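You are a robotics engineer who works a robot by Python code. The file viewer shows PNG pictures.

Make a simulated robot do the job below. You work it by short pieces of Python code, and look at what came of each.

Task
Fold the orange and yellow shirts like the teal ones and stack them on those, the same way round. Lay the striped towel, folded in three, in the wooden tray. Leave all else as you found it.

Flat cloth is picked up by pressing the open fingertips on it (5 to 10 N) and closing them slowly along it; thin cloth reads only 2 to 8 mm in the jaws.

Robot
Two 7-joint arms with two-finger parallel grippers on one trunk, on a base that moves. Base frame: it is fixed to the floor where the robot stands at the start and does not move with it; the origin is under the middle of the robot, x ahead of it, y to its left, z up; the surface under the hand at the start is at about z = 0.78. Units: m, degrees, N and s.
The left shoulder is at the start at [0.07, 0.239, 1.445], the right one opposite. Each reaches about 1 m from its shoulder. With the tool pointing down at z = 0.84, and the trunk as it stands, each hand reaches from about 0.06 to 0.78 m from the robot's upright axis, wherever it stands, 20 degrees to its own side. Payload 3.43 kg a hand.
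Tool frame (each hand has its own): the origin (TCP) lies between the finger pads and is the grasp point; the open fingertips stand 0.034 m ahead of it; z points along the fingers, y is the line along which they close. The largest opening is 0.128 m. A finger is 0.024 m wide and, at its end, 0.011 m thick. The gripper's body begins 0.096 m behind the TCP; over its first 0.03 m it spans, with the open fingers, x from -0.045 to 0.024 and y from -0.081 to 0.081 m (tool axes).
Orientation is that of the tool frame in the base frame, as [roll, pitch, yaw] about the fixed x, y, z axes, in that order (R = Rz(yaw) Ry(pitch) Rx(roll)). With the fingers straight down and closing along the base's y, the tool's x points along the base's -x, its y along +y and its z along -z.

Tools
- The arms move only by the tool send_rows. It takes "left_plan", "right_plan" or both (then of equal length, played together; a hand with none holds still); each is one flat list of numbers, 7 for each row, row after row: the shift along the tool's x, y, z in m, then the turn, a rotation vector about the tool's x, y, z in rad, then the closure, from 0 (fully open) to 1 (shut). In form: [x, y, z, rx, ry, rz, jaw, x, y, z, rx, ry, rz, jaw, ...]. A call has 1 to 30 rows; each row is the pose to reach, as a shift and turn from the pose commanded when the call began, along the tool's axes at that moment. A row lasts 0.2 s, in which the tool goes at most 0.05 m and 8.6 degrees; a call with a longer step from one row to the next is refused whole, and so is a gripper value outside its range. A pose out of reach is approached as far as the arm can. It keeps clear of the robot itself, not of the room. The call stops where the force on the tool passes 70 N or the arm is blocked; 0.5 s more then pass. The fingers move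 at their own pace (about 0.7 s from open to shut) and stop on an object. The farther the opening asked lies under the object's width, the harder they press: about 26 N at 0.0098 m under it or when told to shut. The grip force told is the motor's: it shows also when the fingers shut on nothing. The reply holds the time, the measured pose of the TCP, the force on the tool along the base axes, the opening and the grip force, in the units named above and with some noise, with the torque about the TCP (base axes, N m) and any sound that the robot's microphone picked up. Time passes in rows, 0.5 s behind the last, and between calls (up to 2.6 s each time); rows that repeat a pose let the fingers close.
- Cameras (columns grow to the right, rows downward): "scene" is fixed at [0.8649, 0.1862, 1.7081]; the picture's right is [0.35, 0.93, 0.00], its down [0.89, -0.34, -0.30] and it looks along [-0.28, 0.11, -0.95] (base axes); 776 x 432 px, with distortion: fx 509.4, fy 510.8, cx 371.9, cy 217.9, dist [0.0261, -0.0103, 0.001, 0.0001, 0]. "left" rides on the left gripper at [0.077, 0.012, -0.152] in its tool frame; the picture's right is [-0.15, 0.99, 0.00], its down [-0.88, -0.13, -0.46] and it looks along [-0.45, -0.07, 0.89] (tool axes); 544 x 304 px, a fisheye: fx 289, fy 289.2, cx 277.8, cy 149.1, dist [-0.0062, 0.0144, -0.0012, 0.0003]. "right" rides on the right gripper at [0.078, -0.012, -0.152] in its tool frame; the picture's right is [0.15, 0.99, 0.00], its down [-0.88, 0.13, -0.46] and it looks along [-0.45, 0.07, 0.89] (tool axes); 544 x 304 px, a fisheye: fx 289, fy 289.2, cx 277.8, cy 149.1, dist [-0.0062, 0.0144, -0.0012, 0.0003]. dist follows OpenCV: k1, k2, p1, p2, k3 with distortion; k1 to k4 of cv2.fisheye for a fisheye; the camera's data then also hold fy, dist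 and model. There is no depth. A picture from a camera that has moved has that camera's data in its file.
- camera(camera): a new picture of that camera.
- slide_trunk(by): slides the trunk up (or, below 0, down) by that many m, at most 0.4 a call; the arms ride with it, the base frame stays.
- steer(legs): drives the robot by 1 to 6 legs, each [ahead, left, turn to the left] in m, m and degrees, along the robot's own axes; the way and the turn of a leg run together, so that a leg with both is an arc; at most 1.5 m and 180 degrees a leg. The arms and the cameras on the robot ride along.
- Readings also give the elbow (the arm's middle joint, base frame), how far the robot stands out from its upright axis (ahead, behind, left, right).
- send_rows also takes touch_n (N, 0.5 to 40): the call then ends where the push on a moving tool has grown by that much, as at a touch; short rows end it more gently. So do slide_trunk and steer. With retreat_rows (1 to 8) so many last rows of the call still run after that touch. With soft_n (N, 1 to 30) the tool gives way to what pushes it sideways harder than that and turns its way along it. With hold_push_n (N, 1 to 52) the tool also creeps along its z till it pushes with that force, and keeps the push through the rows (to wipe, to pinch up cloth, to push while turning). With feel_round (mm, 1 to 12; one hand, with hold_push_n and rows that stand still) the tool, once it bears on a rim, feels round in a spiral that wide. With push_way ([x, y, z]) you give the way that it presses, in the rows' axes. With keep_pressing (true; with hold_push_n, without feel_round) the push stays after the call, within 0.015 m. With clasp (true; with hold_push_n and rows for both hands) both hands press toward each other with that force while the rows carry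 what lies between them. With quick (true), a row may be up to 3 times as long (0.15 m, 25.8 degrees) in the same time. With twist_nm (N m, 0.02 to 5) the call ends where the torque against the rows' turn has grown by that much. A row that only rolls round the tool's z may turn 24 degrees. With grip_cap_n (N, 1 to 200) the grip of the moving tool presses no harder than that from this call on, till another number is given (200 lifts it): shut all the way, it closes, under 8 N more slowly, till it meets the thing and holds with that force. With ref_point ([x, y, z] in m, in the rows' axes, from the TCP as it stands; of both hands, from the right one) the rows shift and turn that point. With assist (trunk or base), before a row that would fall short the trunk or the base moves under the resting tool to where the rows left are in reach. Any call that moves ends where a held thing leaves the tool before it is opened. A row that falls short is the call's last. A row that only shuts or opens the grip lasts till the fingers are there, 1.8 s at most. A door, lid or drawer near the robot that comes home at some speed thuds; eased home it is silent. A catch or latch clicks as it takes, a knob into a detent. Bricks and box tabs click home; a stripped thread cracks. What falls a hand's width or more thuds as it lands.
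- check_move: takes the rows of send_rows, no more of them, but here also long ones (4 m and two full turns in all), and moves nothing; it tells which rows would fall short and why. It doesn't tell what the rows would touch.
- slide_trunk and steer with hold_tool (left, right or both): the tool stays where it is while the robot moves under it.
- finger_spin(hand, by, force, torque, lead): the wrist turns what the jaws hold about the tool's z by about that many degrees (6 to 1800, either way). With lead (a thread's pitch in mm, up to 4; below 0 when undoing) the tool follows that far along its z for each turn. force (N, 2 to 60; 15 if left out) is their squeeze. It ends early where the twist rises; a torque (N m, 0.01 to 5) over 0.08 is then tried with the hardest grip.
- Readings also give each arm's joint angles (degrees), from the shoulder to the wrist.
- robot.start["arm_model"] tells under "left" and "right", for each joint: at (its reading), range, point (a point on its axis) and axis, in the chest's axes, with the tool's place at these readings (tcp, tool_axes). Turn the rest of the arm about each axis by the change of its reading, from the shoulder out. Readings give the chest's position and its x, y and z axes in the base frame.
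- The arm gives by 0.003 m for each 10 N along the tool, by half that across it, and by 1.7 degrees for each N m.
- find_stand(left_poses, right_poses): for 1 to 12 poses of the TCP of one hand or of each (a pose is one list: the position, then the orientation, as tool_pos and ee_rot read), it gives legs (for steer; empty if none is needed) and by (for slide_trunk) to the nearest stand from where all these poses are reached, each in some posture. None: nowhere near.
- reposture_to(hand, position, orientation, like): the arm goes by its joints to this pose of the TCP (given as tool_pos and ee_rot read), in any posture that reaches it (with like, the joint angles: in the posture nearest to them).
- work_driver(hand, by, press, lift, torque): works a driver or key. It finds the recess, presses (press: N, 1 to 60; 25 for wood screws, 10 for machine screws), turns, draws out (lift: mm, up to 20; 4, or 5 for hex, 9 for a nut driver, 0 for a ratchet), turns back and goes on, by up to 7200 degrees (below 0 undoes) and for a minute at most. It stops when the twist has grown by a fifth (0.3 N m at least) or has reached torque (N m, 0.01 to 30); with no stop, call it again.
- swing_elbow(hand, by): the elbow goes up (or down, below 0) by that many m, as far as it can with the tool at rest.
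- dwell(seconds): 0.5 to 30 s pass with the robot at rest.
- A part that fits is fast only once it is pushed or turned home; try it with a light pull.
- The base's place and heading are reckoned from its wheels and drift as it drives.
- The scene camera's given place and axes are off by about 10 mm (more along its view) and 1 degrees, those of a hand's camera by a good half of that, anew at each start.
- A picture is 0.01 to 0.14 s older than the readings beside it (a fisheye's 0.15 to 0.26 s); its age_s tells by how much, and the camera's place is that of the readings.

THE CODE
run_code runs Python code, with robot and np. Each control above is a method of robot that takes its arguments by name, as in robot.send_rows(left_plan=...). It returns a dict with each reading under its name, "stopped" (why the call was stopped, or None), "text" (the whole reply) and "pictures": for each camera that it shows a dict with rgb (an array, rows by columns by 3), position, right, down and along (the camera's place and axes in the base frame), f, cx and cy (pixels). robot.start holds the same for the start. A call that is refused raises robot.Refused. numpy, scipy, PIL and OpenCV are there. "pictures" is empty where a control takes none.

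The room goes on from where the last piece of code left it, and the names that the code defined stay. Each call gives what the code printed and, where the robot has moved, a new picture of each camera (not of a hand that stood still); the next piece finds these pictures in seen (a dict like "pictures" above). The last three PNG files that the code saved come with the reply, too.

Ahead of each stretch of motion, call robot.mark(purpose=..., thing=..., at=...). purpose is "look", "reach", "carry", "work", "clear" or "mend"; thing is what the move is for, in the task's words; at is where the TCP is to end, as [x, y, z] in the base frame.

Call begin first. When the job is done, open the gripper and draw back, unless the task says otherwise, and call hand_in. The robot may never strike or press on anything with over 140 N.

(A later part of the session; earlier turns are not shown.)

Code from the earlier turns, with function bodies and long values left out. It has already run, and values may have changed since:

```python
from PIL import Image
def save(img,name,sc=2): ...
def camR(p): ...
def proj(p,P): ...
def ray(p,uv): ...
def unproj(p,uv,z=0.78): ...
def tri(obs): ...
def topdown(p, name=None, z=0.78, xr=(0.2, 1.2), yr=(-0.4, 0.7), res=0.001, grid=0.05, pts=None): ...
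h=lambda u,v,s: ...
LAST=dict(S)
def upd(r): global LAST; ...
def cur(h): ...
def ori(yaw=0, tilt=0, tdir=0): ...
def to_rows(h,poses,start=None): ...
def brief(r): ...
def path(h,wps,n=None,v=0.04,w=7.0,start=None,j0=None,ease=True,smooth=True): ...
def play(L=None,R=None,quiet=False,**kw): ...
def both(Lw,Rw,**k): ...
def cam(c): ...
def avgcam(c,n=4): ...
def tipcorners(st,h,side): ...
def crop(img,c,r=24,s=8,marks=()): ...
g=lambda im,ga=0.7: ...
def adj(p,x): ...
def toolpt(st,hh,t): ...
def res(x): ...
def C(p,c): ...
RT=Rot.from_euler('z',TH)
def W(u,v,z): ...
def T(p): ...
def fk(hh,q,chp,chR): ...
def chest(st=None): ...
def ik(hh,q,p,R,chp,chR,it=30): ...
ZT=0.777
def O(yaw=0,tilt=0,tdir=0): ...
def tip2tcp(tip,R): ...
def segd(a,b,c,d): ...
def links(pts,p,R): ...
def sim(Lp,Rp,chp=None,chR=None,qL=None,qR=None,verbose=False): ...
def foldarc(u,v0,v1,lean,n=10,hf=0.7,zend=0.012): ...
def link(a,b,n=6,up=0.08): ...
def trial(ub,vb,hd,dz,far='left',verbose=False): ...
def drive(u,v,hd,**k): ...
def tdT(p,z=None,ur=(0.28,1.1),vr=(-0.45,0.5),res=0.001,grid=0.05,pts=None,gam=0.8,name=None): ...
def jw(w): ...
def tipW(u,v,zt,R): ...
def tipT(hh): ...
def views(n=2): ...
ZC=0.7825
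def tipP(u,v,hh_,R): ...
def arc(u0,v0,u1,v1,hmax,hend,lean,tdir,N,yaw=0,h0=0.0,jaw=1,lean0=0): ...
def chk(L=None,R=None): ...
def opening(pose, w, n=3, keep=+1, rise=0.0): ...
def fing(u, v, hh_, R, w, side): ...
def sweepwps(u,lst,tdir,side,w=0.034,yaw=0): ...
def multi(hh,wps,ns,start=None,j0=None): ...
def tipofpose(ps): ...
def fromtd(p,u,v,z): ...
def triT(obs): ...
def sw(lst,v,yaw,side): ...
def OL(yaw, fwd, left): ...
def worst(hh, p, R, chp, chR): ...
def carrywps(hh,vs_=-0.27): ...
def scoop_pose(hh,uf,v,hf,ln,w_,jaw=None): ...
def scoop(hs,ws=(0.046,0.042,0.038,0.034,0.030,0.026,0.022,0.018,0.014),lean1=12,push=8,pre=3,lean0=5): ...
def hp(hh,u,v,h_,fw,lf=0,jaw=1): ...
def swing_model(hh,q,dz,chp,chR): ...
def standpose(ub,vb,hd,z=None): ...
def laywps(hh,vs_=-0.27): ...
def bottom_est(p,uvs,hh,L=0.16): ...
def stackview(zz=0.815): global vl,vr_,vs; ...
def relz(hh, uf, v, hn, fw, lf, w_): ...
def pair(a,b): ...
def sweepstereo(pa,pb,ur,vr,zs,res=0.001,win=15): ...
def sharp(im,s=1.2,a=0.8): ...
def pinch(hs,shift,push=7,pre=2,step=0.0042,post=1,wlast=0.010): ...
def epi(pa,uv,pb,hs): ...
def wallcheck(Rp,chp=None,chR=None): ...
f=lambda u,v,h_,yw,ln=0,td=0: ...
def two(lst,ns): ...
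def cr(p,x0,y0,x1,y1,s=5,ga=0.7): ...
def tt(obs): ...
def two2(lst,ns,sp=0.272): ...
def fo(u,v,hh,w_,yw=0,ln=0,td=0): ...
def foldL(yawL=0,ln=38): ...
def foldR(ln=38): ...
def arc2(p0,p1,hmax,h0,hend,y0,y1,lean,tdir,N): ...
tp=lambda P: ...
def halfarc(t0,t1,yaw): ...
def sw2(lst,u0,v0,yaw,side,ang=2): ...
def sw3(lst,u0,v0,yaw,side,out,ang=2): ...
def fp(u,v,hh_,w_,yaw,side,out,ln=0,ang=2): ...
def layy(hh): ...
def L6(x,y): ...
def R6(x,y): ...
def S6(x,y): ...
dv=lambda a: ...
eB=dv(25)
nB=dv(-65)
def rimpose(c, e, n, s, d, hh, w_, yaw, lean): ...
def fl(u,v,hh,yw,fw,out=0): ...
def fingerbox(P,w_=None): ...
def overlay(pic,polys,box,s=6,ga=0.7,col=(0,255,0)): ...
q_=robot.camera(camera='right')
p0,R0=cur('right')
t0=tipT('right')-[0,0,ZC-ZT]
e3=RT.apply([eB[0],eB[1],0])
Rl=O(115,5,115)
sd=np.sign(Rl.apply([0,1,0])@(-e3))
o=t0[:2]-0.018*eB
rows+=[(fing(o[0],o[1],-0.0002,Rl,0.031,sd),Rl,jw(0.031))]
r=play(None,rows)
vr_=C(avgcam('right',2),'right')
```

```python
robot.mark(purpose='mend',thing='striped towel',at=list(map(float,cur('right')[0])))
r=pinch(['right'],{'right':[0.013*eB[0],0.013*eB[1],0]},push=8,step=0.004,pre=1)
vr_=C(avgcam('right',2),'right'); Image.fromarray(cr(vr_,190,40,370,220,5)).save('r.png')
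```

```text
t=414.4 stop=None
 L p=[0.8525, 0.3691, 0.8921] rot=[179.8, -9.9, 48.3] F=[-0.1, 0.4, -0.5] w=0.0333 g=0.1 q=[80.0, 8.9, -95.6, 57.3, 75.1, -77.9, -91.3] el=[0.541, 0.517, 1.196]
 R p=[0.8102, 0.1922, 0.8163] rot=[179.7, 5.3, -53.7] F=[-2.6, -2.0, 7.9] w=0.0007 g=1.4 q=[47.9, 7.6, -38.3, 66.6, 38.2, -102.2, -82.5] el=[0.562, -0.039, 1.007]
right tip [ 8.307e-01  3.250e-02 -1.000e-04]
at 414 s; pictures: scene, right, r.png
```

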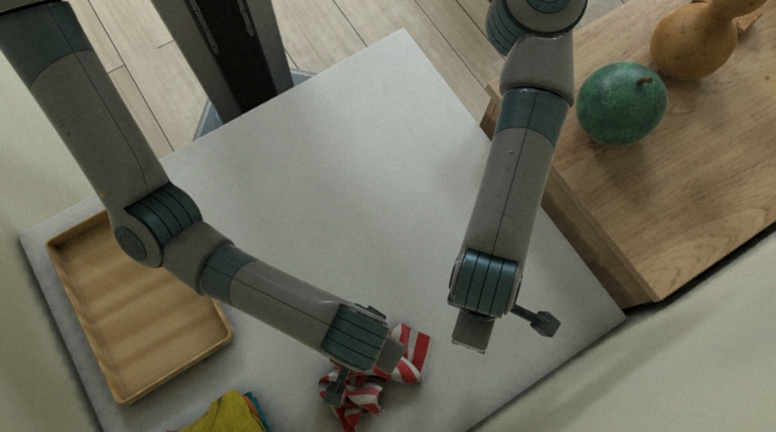

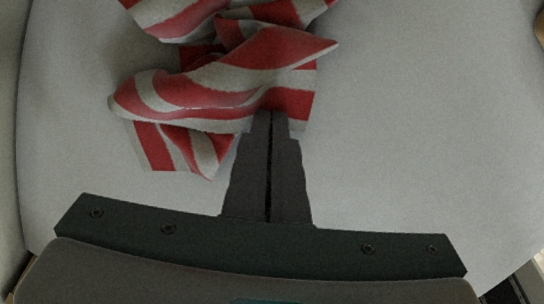

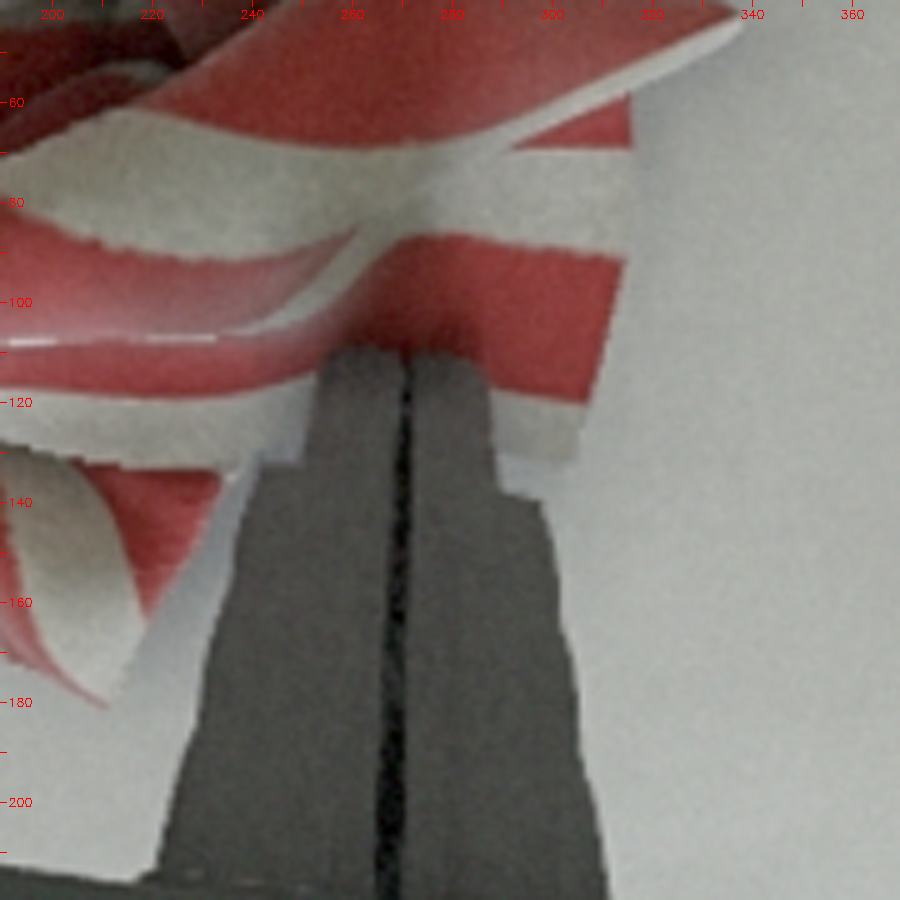

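```python
print(LAST['right_moment'],LAST['right_ft_force'])
p0,R0=cur('right'); t0=tipT('right')-[0,0,ZC-ZT]
cB2=t0[:2]-0.071*eB+0.001*nB
PRa=rimpose(cB2,eB,nB,0.028,0.015,0.018,0.05,115,0)
robot.mark(purpose='mend',thing='striped towel',at=list(map(float,PRa[0])))
rows=[(p0-k*e3+[0,0,-0.0012],R0,1) for k in (0.008,0.022,0.034,0.04)]
rows+=multi('right',[(p0-0.04*e3+[0,0,0.012],R0,jw(0.02)),PRa],[1,2],start=rows[-1][:2],j0=1)
r=play(None,rows)
print(LAST['right_moment'],LAST['right_ft_force'])
vs,vl,vr_=views(3)
Image.fromarray(cr(vr_,90,20,370,220,4)).save('r.png')
a=tdT(vl,ZT+0.002,(0.72,1.0),(-0.06,0.17),0.0004,0.02); b=tdT(vs,ZT+0.002,(0.72,1.0),(-0.06,0.17),0.0004,0.02); c=tdT(vr_,ZT+0.002,(0.72,1.0),(-0.06,0.17),0.0004,0.02)
Image.fromarray(np.hstack([a,b,c])).save('td.png')
```

```text
[0.08, -0.19, -0.02] [-2.6, -2.0, 7.9]
t=416.1 stop=None
 L p=[0.8527, 0.3692, 0.8922] rot=[179.8, -9.9, 48.3] F=[0.1, 0.2, 0.3] w=0.0333 g=0.1 q=[80.0, 9.0, -95.6, 57.5, 75.1, -78.0, -91.2] el=[0.541, 0.518, 1.197]
 R p=[0.7756, 0.1658, 0.8309] rot=[-179.9, 0.2, -53.6] F=[0.4, -0.3, -0.4] w=0.0495 g=0.0 q=[43.8, 11.8, -39.9, 81.4, 36.1, -108.6, -76.6] el=[0.545, -0.073, 0.986]
[0.06, 0.06, -0.02] [0.4, -0.3, -0.4]
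at 416 s; pictures: scene, right, r.png, td.png
```

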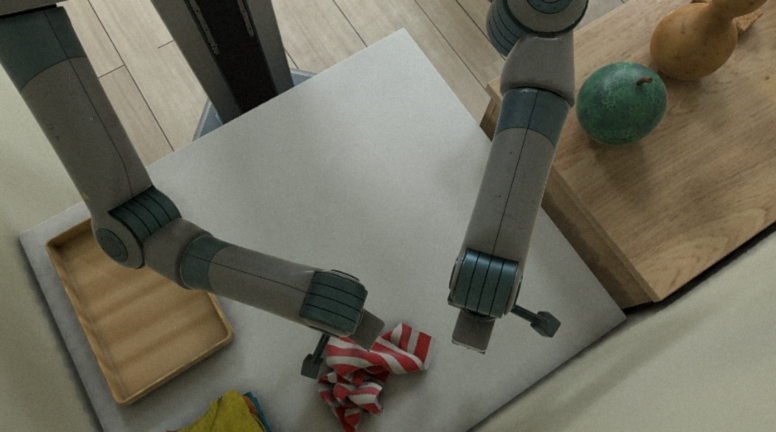

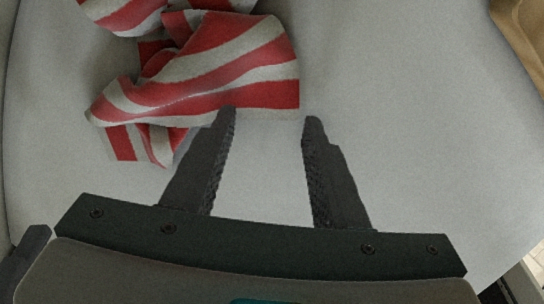

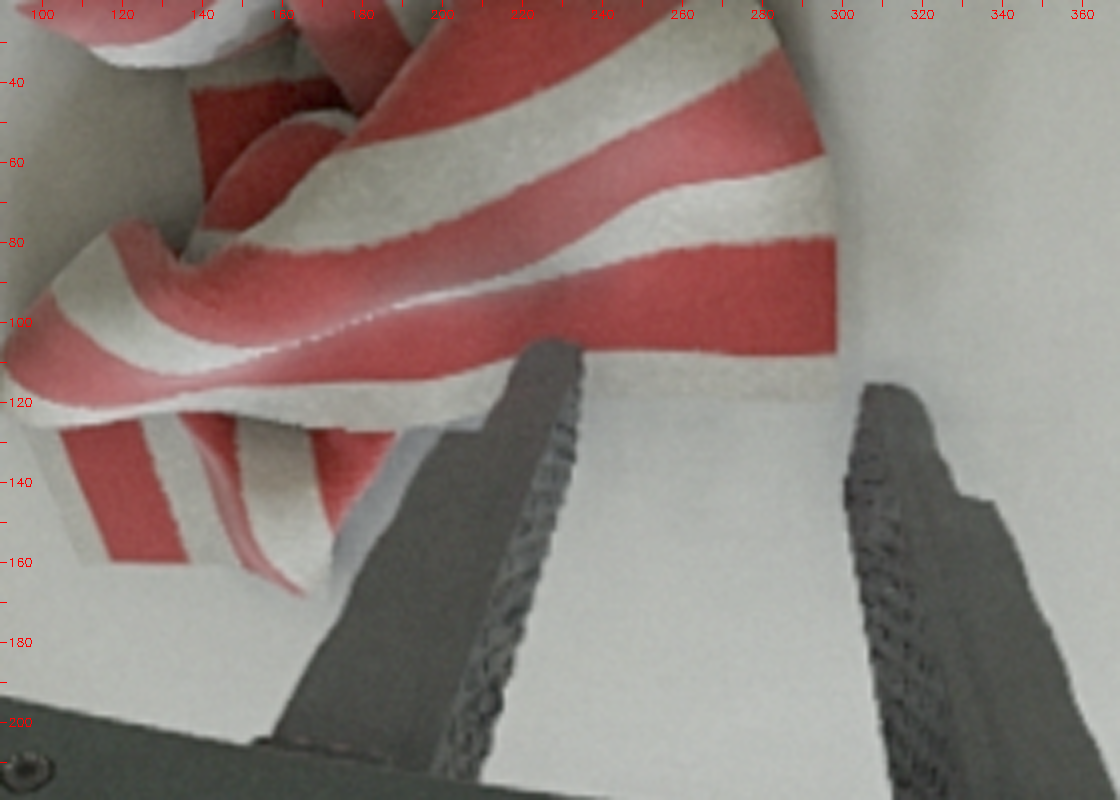

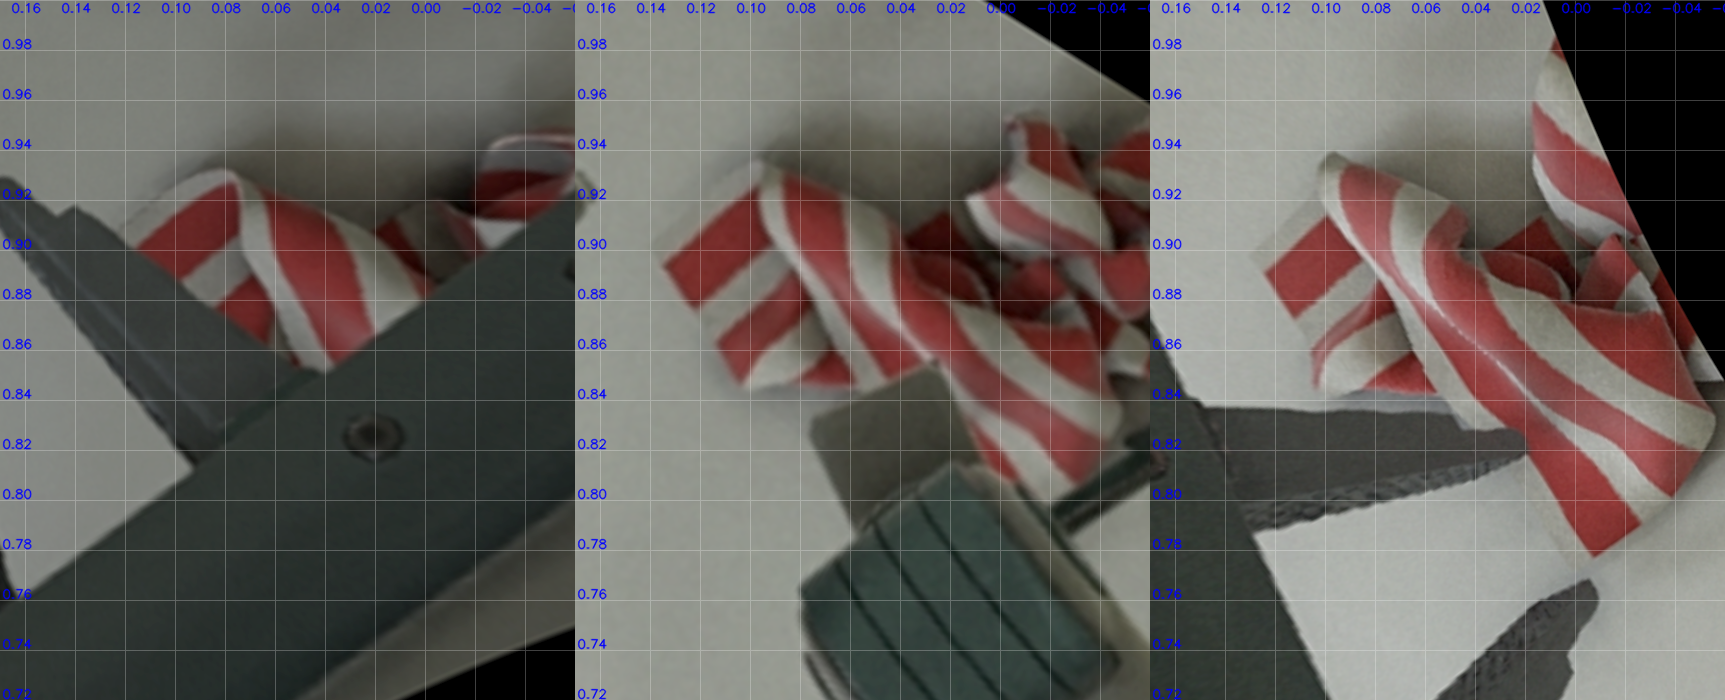

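```python
def px2T(pic,x_,y_,z=ZT+0.002): return T(unproj(pic,(x_,y_),z))[0][:2]
a=px2T(vr_,298.2,107.6); b=px2T(vr_,240,106.8); c=px2T(vr_,298,79); d=px2T(vr_,298,119.5)
print(a,b,c,d,np.degrees(np.arctan2(*(b-a)[::-1])),np.degrees(np.arctan2(*(c-a)[::-1])))
cB=d; aB=np.degrees(np.arctan2(*(b-a)[::-1])); eB=dv(aB); nB=dv(aB-90)
PRg=rimpose(cB,eB,nB,0.0265,0.016,-0.0008,0.047,90+aB,0)
Image.fromarray(overlay(vr_,fingerbox(PRg),(190,40,370,220),5)).save('r0.png')
M0=np.array(LAST['right_moment']);F0=np.array(LAST['right_ft_force'])
robot.mark(purpose='mend',thing='striped towel',at=list(map(float,PRg[0])))
Rp=multi('right',[(PRg[0]+[0,0,0.007],PRg[1],PRg[2]),PRg],[2,2])
r=play(None,Rp)
def share(hh,M0,F0):
    p,R=cur(hh); M=np.array(LAST[hh+'_moment'])-M0; F=np.array(LAST[hh+'_ft_force'])-F0
    Mt=M-np.cross(R.apply([0,0,0.034]),F); Ml=R.inv().apply(Mt); Fl=R.inv().apply(F)
    print(hh,'F tool',Fl.round(1),'centre of pressure x,y',round(-Ml[1]/Fl[2],4),round(Ml[0]/Fl[2],4))
share('right',M0,F0); print(tipT('right')-[0,0,ZC-ZT])
vr_=C(avgcam('right',2),'right'); Image.fromarray(cr(vr_,190,40,370,220,5)).save('r.png')
```

```text
[ 0.77750373 -0.00744471] [0.81573807 0.01681524] [ 0.79068621 -0.02613707] [0.77192636 0.00079802] 32.39541320146994 -54.80724548453353
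t=417.2 stop=None
 L p=[0.8527, 0.369, 0.892] rot=[179.8, -9.9, 48.3] F=[0.1, 0.4, 0.3] w=0.0333 g=0.0 q=[80.0, 9.0, -95.6, 57.6, 75.1, -78.0, -91.2] el=[0.541, 0.518, 1.197]
 R p=[0.779, 0.1672, 0.816] rot=[180.0, -0.1, -46.3] F=[-0.2, -0.2, 1.0] w=0.0465 g=0.0 q=[44.3, 12.2, -42.3, 79.2, 37.0, -105.8, -83.6] el=[0.547, -0.075, 0.988]
right F tool [-0.5  0.4 -1.4] centre of pressure x,y 0.0662 -0.0556
[ 7.96692811e-01  1.12666211e-02 -4.99948215e-04]
at 417 s; pictures: scene, right, r0.png, r.png
```

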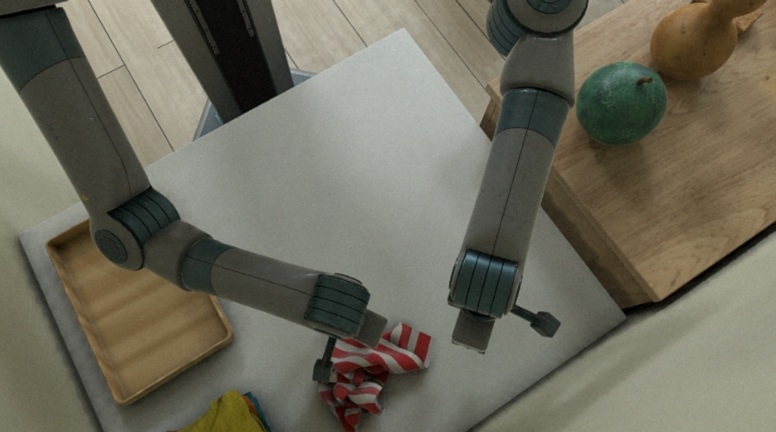

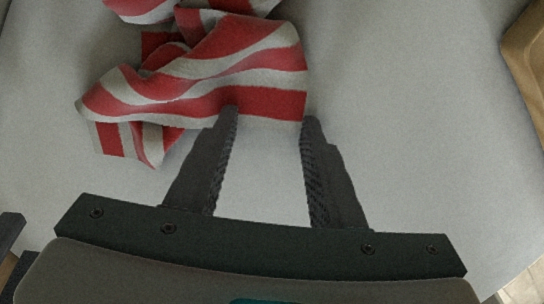

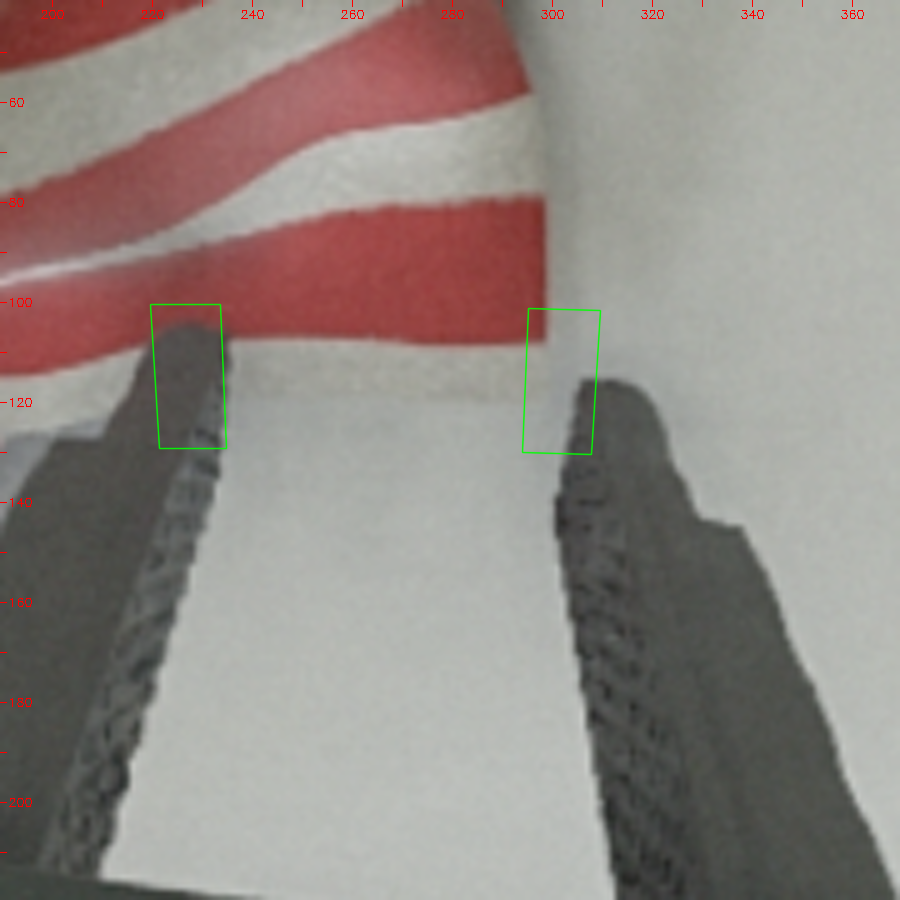

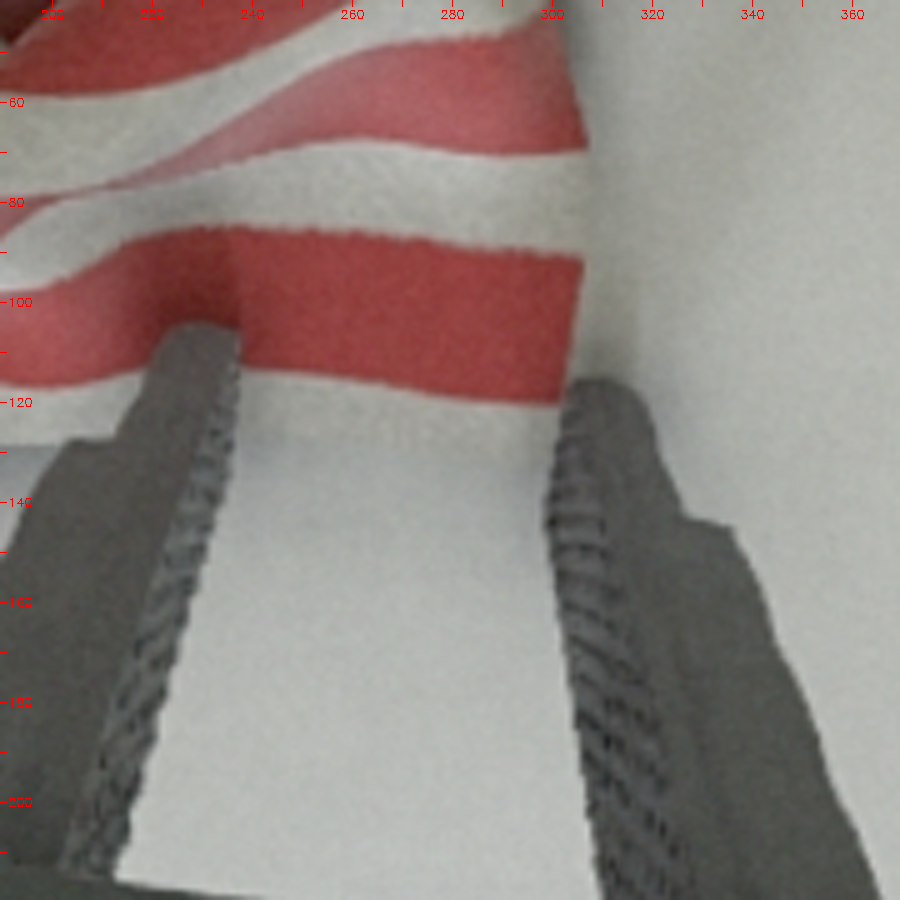

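```python
e3=RT.apply([eB[0],eB[1],0]); p,R=cur('right')
r=play(None,[(p+0.002*e3+[0,0,0.0003],R,jw(0.043))],quiet=True)
M0=np.array(LAST['right_moment']);F0=np.array(LAST['right_ft_force']); print(M0,F0,LAST['right_gripper_width'])
r=pinch(['right'],{'right':[-0.018*eB[0],-0.018*eB[1],0]},push=8,step=0.0036,pre=3)
share('right',M0,F0)
vr_=C(avgcam('right',2),'right'); Image.fromarray(cr(vr_,190,40,370,220,5)).save('r.png')
```

```text
[ 0.06 -0.09  0.01] [-0.5 -0.4  1.3] 0.0426
t=421.4 stop=None
 L p=[0.8524, 0.3691, 0.8922] rot=[179.8, -9.9, 48.3] F=[-0.1, 0.4, 0.2] w=0.0333 g=0.1 q=[80.0, 8.9, -95.6, 57.4, 75.1, -77.9, -91.3] el=[0.541, 0.517, 1.196]
 R p=[0.768, 0.1575, 0.8155] rot=[-179.5, -0.4, -46.0] F=[1.6, 1.4, 7.6] w=0.0030 g=3.5 q=[42.7, 13.8, -42.2, 82.9, 37.1, -106.4, -82.8] el=[0.54, -0.088, 0.981]
right tip [ 0.7844  0.0039 -0.001 ]
right F tool [ 0.2 -2.8 -6.3] centre of pressure x,y 0.0011 0.013
at 421 s; pictures: scene, right, r.png
```

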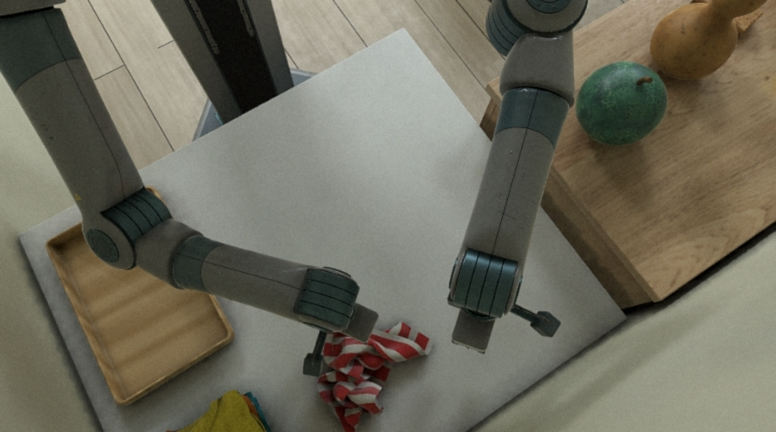

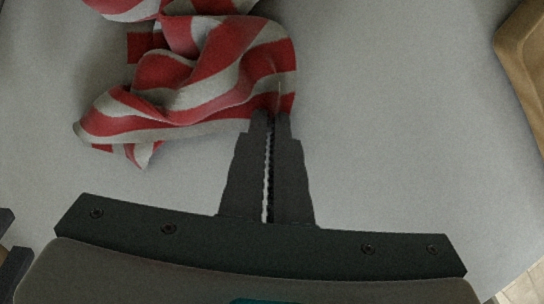

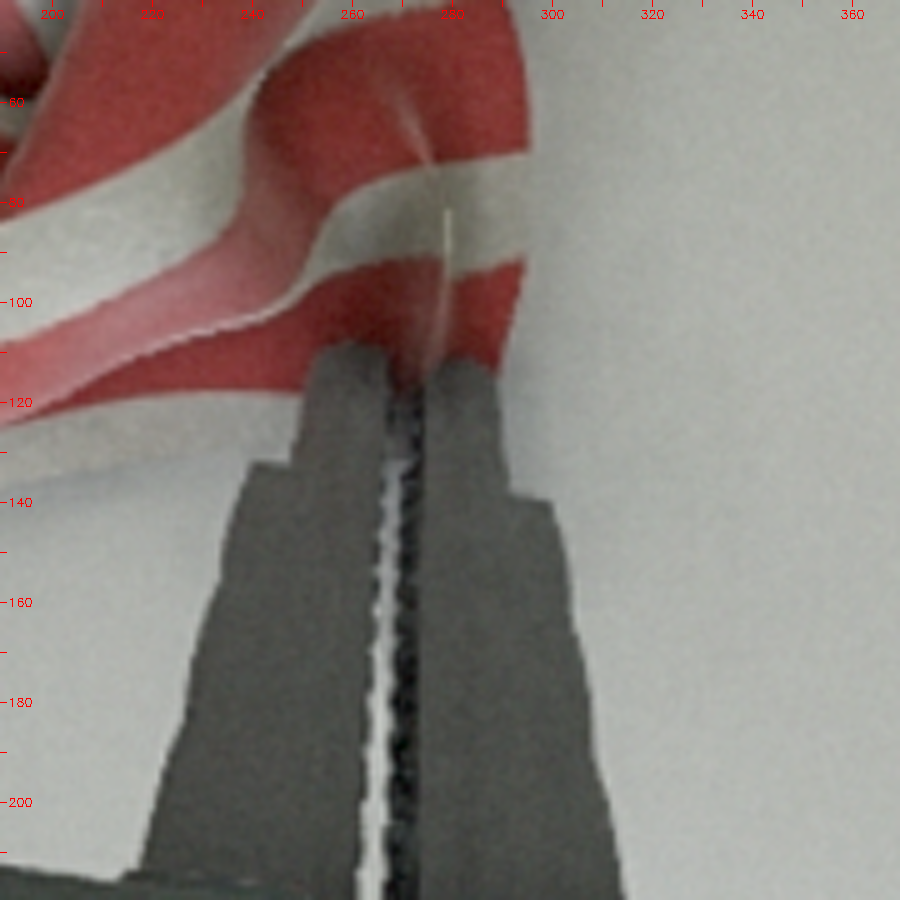

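```python
cA=np.array([0.8995,0.1295]); eA=dv(-50); nA=dv(-140)
UR=fl(0.862,-0.035,0.075,148,5,-22)
U1=fl(0.805,-0.005,0.04,130,2,-8)
PLa=rimpose(cA+[0,0.02],eA,nA,0.026,0.016,0.065,0.047,-140,0)
PLg=rimpose(cA,eA,nA,0.026,0.016,0.0,0.047,-140,0)
Rp=multi('right',[U1,UR],[3,5]); Lp=multi('left',[PLa],[8])
print(sim(Lp,Rp)[0],sim(Lp+path('left',[PLg],start=PLa[:2]),Rp)[0],wallcheck(Rp).min()); chk(Lp+[PLg],Rp+[Rp[-1]])
```

```text
{'eL': 0.0, 'eR': 0.0, 'gap': 0.066, 'wall': 0.131, 'back': 0.061, 'lim': 9.167, 'body': 0.325} {'eL': 0.01, 'eR': 0.0, 'gap': 0.066, 'wall': 0.131, 'back': 0.061, 'lim': 7.846, 'body': 0.292} -0.327
left hand would fall short: row 9 (row 9: the arm is stretched; short by 0.034 m and 0.0 degrees; the last pose is in reach with the trunk moved by -0.05 m; with assist the robot looks for a place from which the rows are in reach)
at 421 s; pictures: scene
```

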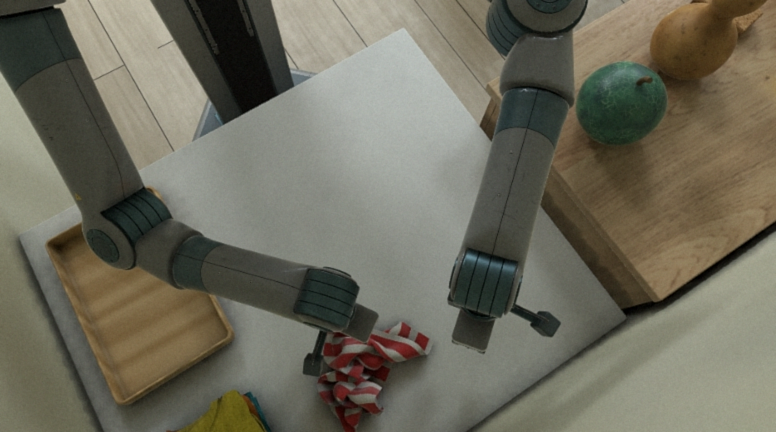

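```python
for ln in (6,9,12):
    PLg=rimpose(cA,eA,nA,0.026,0.016,-0.004,0.047,-140,ln)
    PLa=rimpose(cA+[0,0.015],eA,nA,0.026,0.016,0.06,0.047,-140,ln)
    Lp=multi('left',[PLa],[8]); o,q=sim(Lp+path('left',[PLg],start=PLa[:2]),Rp); print(ln,o,np.round(q['left'])); chk(Lp+[PLg],Rp+[Rp[-1]])
```

```text
6 {'eL': 0.001, 'eR': 0.0, 'gap': 0.054, 'wall': 0.131, 'back': 0.076, 'lim': 6.544, 'body': 0.285} [  72.  -16.  -93.   10.   79.  -71. -110.]
every row is in reach
9 {'eL': 0.0, 'eR': 0.0, 'gap': 0.043, 'wall': 0.131, 'back': 0.084, 'lim': 9.167, 'body': 0.302} [  72.  -12.  -95.   23.   76.  -71. -101.]
every row is in reach
12 {'eL': 0.0, 'eR': 0.0, 'gap': 0.034, 'wall': 0.131, 'back': 0.086, 'lim': 9.167, 'body': 0.309} [ 73. -10. -97.  29.  73. -72. -95.]
every row is in reach
at 421 s; pictures: scene
```

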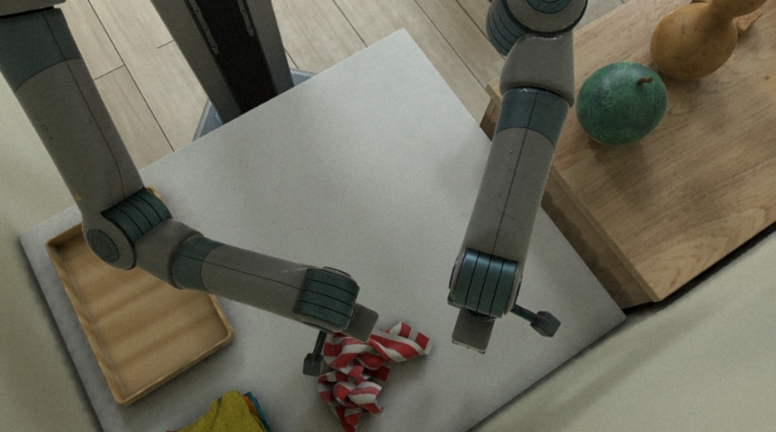

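```python
PLa=rimpose(cA+[0,0.012],eA,nA,0.026,0.016,0.085,0.047,-140,0)
Lp=multi('left',[PLa],[8])
robot.mark(purpose='work',thing='striped towel',at=list(map(float,UR[0])))
r=play(Lp,Rp)
print(T(r['right_elbow']))
vs,vl,vr_=views(3)
a=tdT(vl,ZT+0.002,(0.76,1.0),(-0.06,0.19),0.0004,0.02); b=tdT(vs,ZT+0.002,(0.76,1.0),(-0.06,0.19),0.0004,0.02)
Image.fromarray(np.hstack([a,b])).save('td.png')
save(g(vl['rgb'],0.7),'l.png',2); save(g(vr_['rgb'],0.7),'r.png',2)
```

```text
t=424.2 stop=None
 L p=[0.8732, 0.2946, 0.9012] rot=[-179.8, -0.2, 51.3] F=[0.2, -0.3, 0.0] w=0.0475 g=0.0 q=[79.0, -4.8, -89.1, 32.9, 82.0, -81.7, -101.6] el=[0.556, 0.416, 1.194]
 R p=[0.8523, 0.1198, 0.8838] rot=[-158.7, 8.0, -20.6] F=[-0.8, -0.1, 0.3] w=0.0030 g=2.9 q=[47.8, 21.4, -32.4, 75.2, 57.6, -94.3, -119.0] el=[0.566, -0.143, 1.022]
[ 0.5270076  -0.25113341  1.022     ]
at 424 s; pictures: scene, right, left, td.png, l.png, r.png
```

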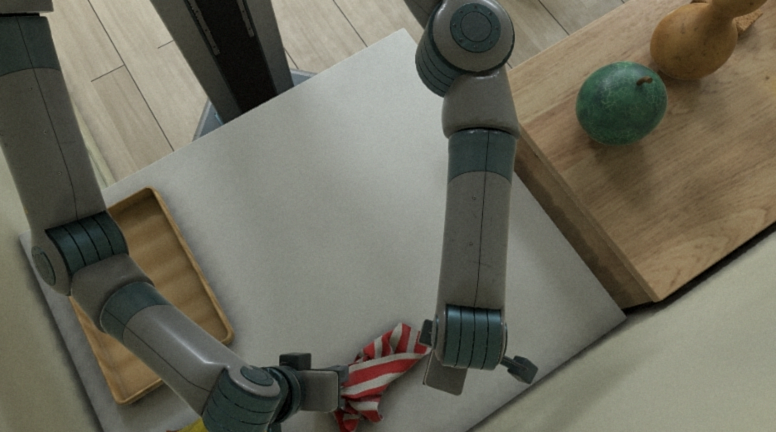

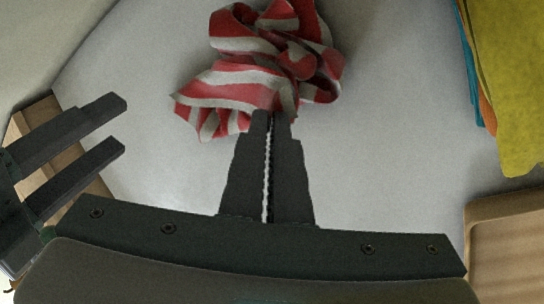

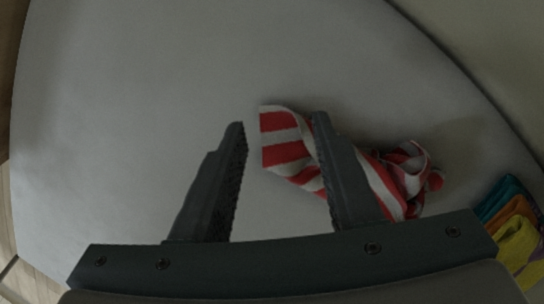

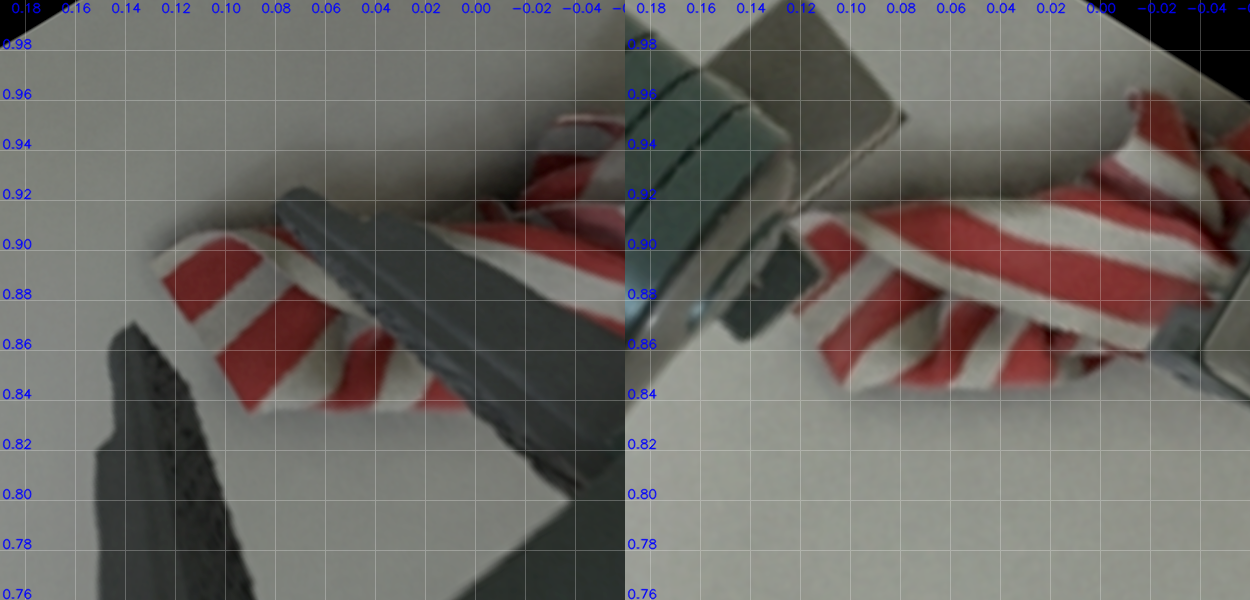

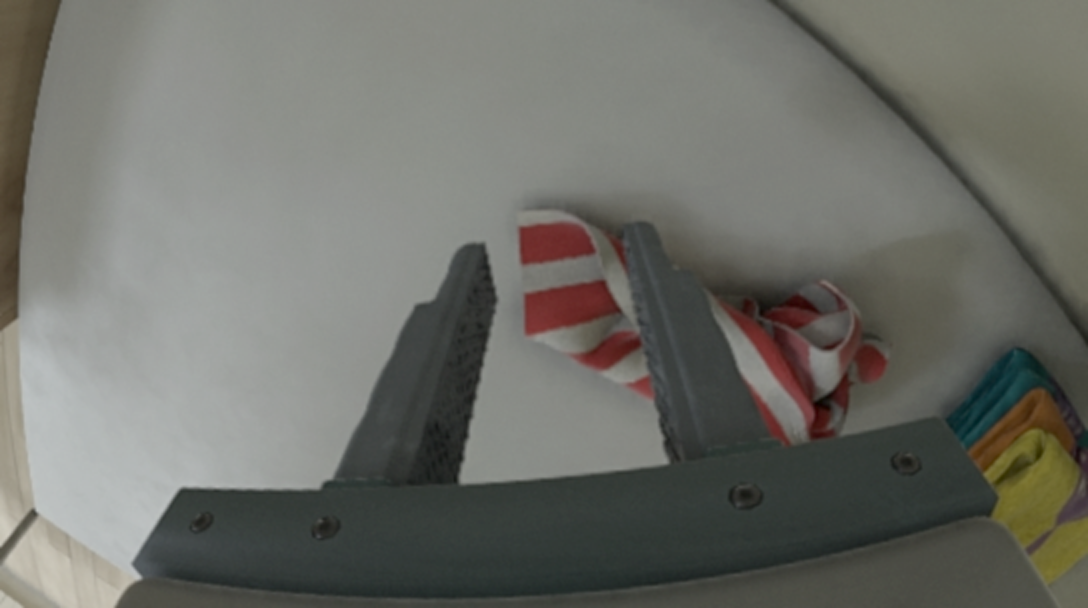

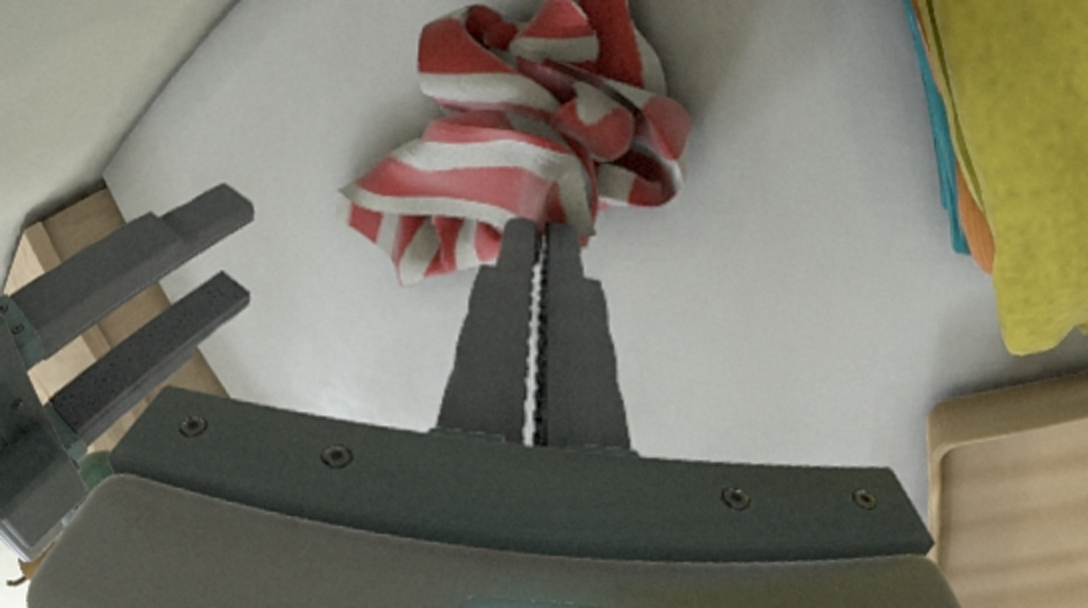

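```python
vs,vl,vr_=views(6)
Image.fromarray(np.hstack([cr(vl,245,90,345,190,7,0.6),cr(vr_,155,70,255,170,7,0.7)])).save('l.png')
Image.fromarray(cr(vs,370,305,450,385,9,0.7)).save('s.png')
print(T(vl['position']),T(vr_['position']))
```

```text
[0.98266994 0.15886467 1.05581187] [ 0.91505798 -0.14706301  1.02352717]
at 424 s; pictures: l.png, s.png
```

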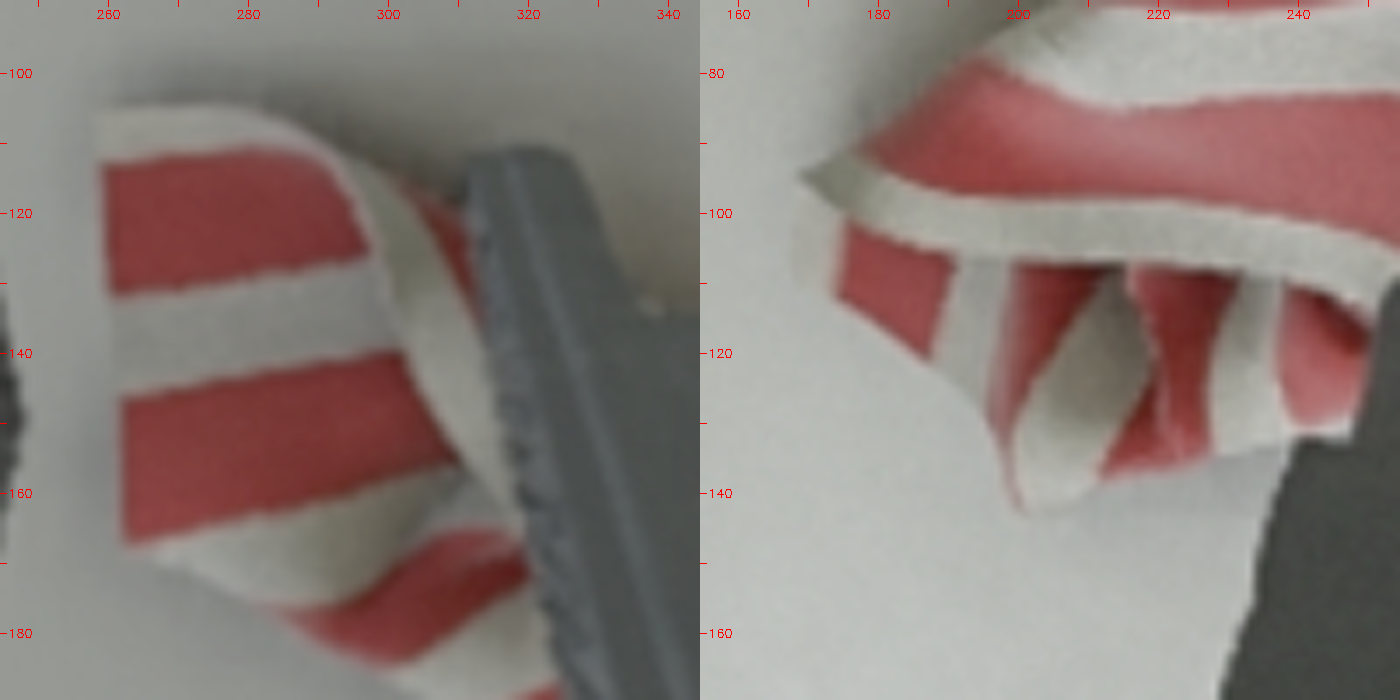

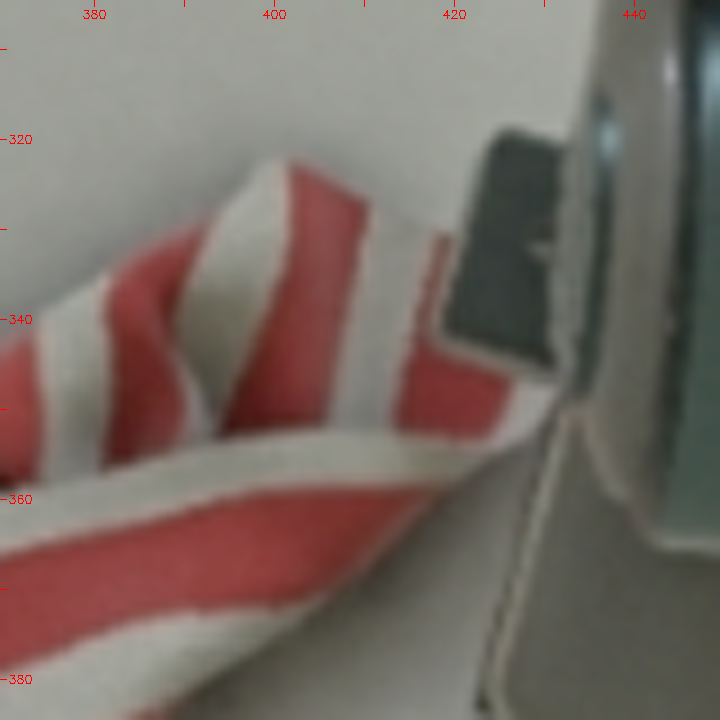

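```python
def L7(x_,y_): return np.array((245+x_/7-0.5,90+y_/7-0.5))
def R7(x_,y_): return np.array((155+(x_-700)/7-0.5,70+y_/7-0.5))
print('Ared',triT([(vl,L7(103,164)),(vr_,R7(835,295))]))
print('Ared2',triT([(vl,L7(110,297)),(vr_,R7(934,362))]))
print('Ared4',triT([(vl,L7(125,545)),(vr_,R7(1020,512))]))
# rim curve in the left picture and in the right one
rl=np.array([L7(*q_) for q_ in [(97,108),(150,105),(200,102),(250,106),(290,120),(320,142),(345,175),(365,230),(385,290),(410,375),(445,445),(480,490),(520,530)]])
rr=np.array([R7(*q_) for q_ in [(790,272),(792,235),(795,205),(797,178),(815,195),(845,213),(890,233),(950,251),(1020,259),(1120,260),(1230,268),(1300,283),(1370,310)]])
from scipy.interpolate import interp1d
rrd=interp1d(np.arange(len(rr)),rr,axis=0)(np.linspace(0,len(rr)-1,400))
for q_ in rl:
    zs=np.linspace(0.0,0.08,161); P=np.array([unproj(vl,q_,ZT+z_)[0] for z_ in zs]); uv=proj(vr_,P)
    d=np.linalg.norm(uv[:,None]-rrd[None],axis=2); i,jj=np.unravel_index(d.argmin(),d.shape)
    print(q_.round(0),(T(P[i])-[0,0,ZC]).round(4),round(d.min(),2),round(jj/399*12,1))
```

```text
Ared (array([8.903e-01, 1.259e-01, 6.000e-04]), [array([ 0.3, -0.4]), array([0.1, 0.4])])
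Ared2 (array([ 0.8719,  0.1142, -0.002 ]), [array([ 0.3, -0.4]), array([0.1, 0.4])])
Ared4 (array([0.8459, 0.0951, 0.0152]), [array([ 0.5, -0.6]), array([0.1, 0.7])])
[258. 105.] [0.8973 0.1313 0.003 ] 0.78 0.0
[266. 104.] [0.902  0.1253 0.0045] 0.15 0.7
[273. 104.] [0.9065 0.1199 0.006 ] 0.06 1.5
[280. 105.] [0.9102 0.114  0.008 ] 0.05 2.4
[286. 107.] [0.9122 0.1088 0.011 ] 0.04 2.9
[290. 110.] [0.9126 0.1044 0.0145] 0.2 3.0
[294. 114.] [0.9116 0.0999 0.0185] 0.1 3.2
[297. 122.] [0.9071 0.094  0.021 ] 0.05 4.4
[300. 131.] [0.9016 0.0872 0.022 ] 0.05 5.4
[303. 143.] [0.8921 0.0766 0.02  ] 0.09 6.9
[308. 153.] [0.8828 0.0635 0.0125] 0.11 8.4
[313. 160.] [0.8784 0.0538 0.01  ] 0.15 9.0
[319. 165.] [0.8778 0.0466 0.0145] 0.18 9.2
at 424 s; pictures: none, as the robot has not moved
```

```python
cd=dv(15); nearA=np.array([0.896,0.1075])
wA=0.032; ctr=nearA+cd*wA/2
PLa=fo(ctr[0],ctr[1],0.088,wA,-75)
Lp=path('left',[PLa]); print(len(Lp),sim(Lp,None)[0])
chp,chR=chest(); o,q=sim(Lp,None); PLg=fo(ctr[0],ctr[1],-0.002,wA,-75)
o2,q2=sim(path('left',[PLg],start=PLa[:2]),[cur('right')+(1,)],chp-[0,0,0.06],chR,q['left'],q['right']); print(o2,np.round(q2['left']),np.round(q2['right']))
robot.mark(purpose='reach',thing='striped towel',at=list(map(float,PLg[0])))
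r=play(Lp,None,quiet=True); print(r['stopped'])
r=upd(robot.slide_trunk(by=-0.06,hold_tool='right')); brief(r); print(tipT('left')-[0,0,ZC-ZT],tipT('right')-[0,0,ZC-ZT],T(r['right_elbow']))
vs,vl,vr_=views(3)
Image.fromarray(np.hstack([overlay(vl,fingerbox(PLg),(215,50,345,180),5),overlay(vr_,fingerbox(PLg),(135,50,265,180),5)])).save('l.png')
```

```text
11 {'eL': 0.0, 'eR': 0.0, 'gap': 0.067, 'wall': 0.115, 'back': 0.06, 'lim': 16.758, 'body': 0.335}
{'eL': 0.0, 'eR': 0.0, 'gap': 0.065, 'wall': 0.115, 'back': 0.061, 'lim': 14.475, 'body': 0.323} [ 77.  -9. -88.  24.  81. -79. -41.] [  52.   21.  -32.   77.   59. -100. -116.]
None
t=428.2 stop=None
 L p=[0.8716, 0.2892, 0.8446] rot=[-179.8, -0.1, 116.4] F=[0.0, 0.0, 0.3] w=0.0323 g=0.1 q=[79.4, -4.9, -89.6, 33.3, 83.0, -81.8, -36.0] el=[0.557, 0.415, 1.136]
 R p=[0.8519, 0.1204, 0.8844] rot=[-158.7, 8.0, -20.6] F=[-0.9, -0.8, 1.1] w=0.0030 g=2.3 q=[51.3, 21.6, -30.7, 79.0, 59.2, -100.4, -115.2] el=[0.581, -0.143, 0.983]
[0.91124132 0.11283347 0.02810026] [ 0.86176122 -0.03604555  0.07053078] [ 0.54171682 -0.25407261  0.983     ]
at 428 s; pictures: scene, left, l.png
```

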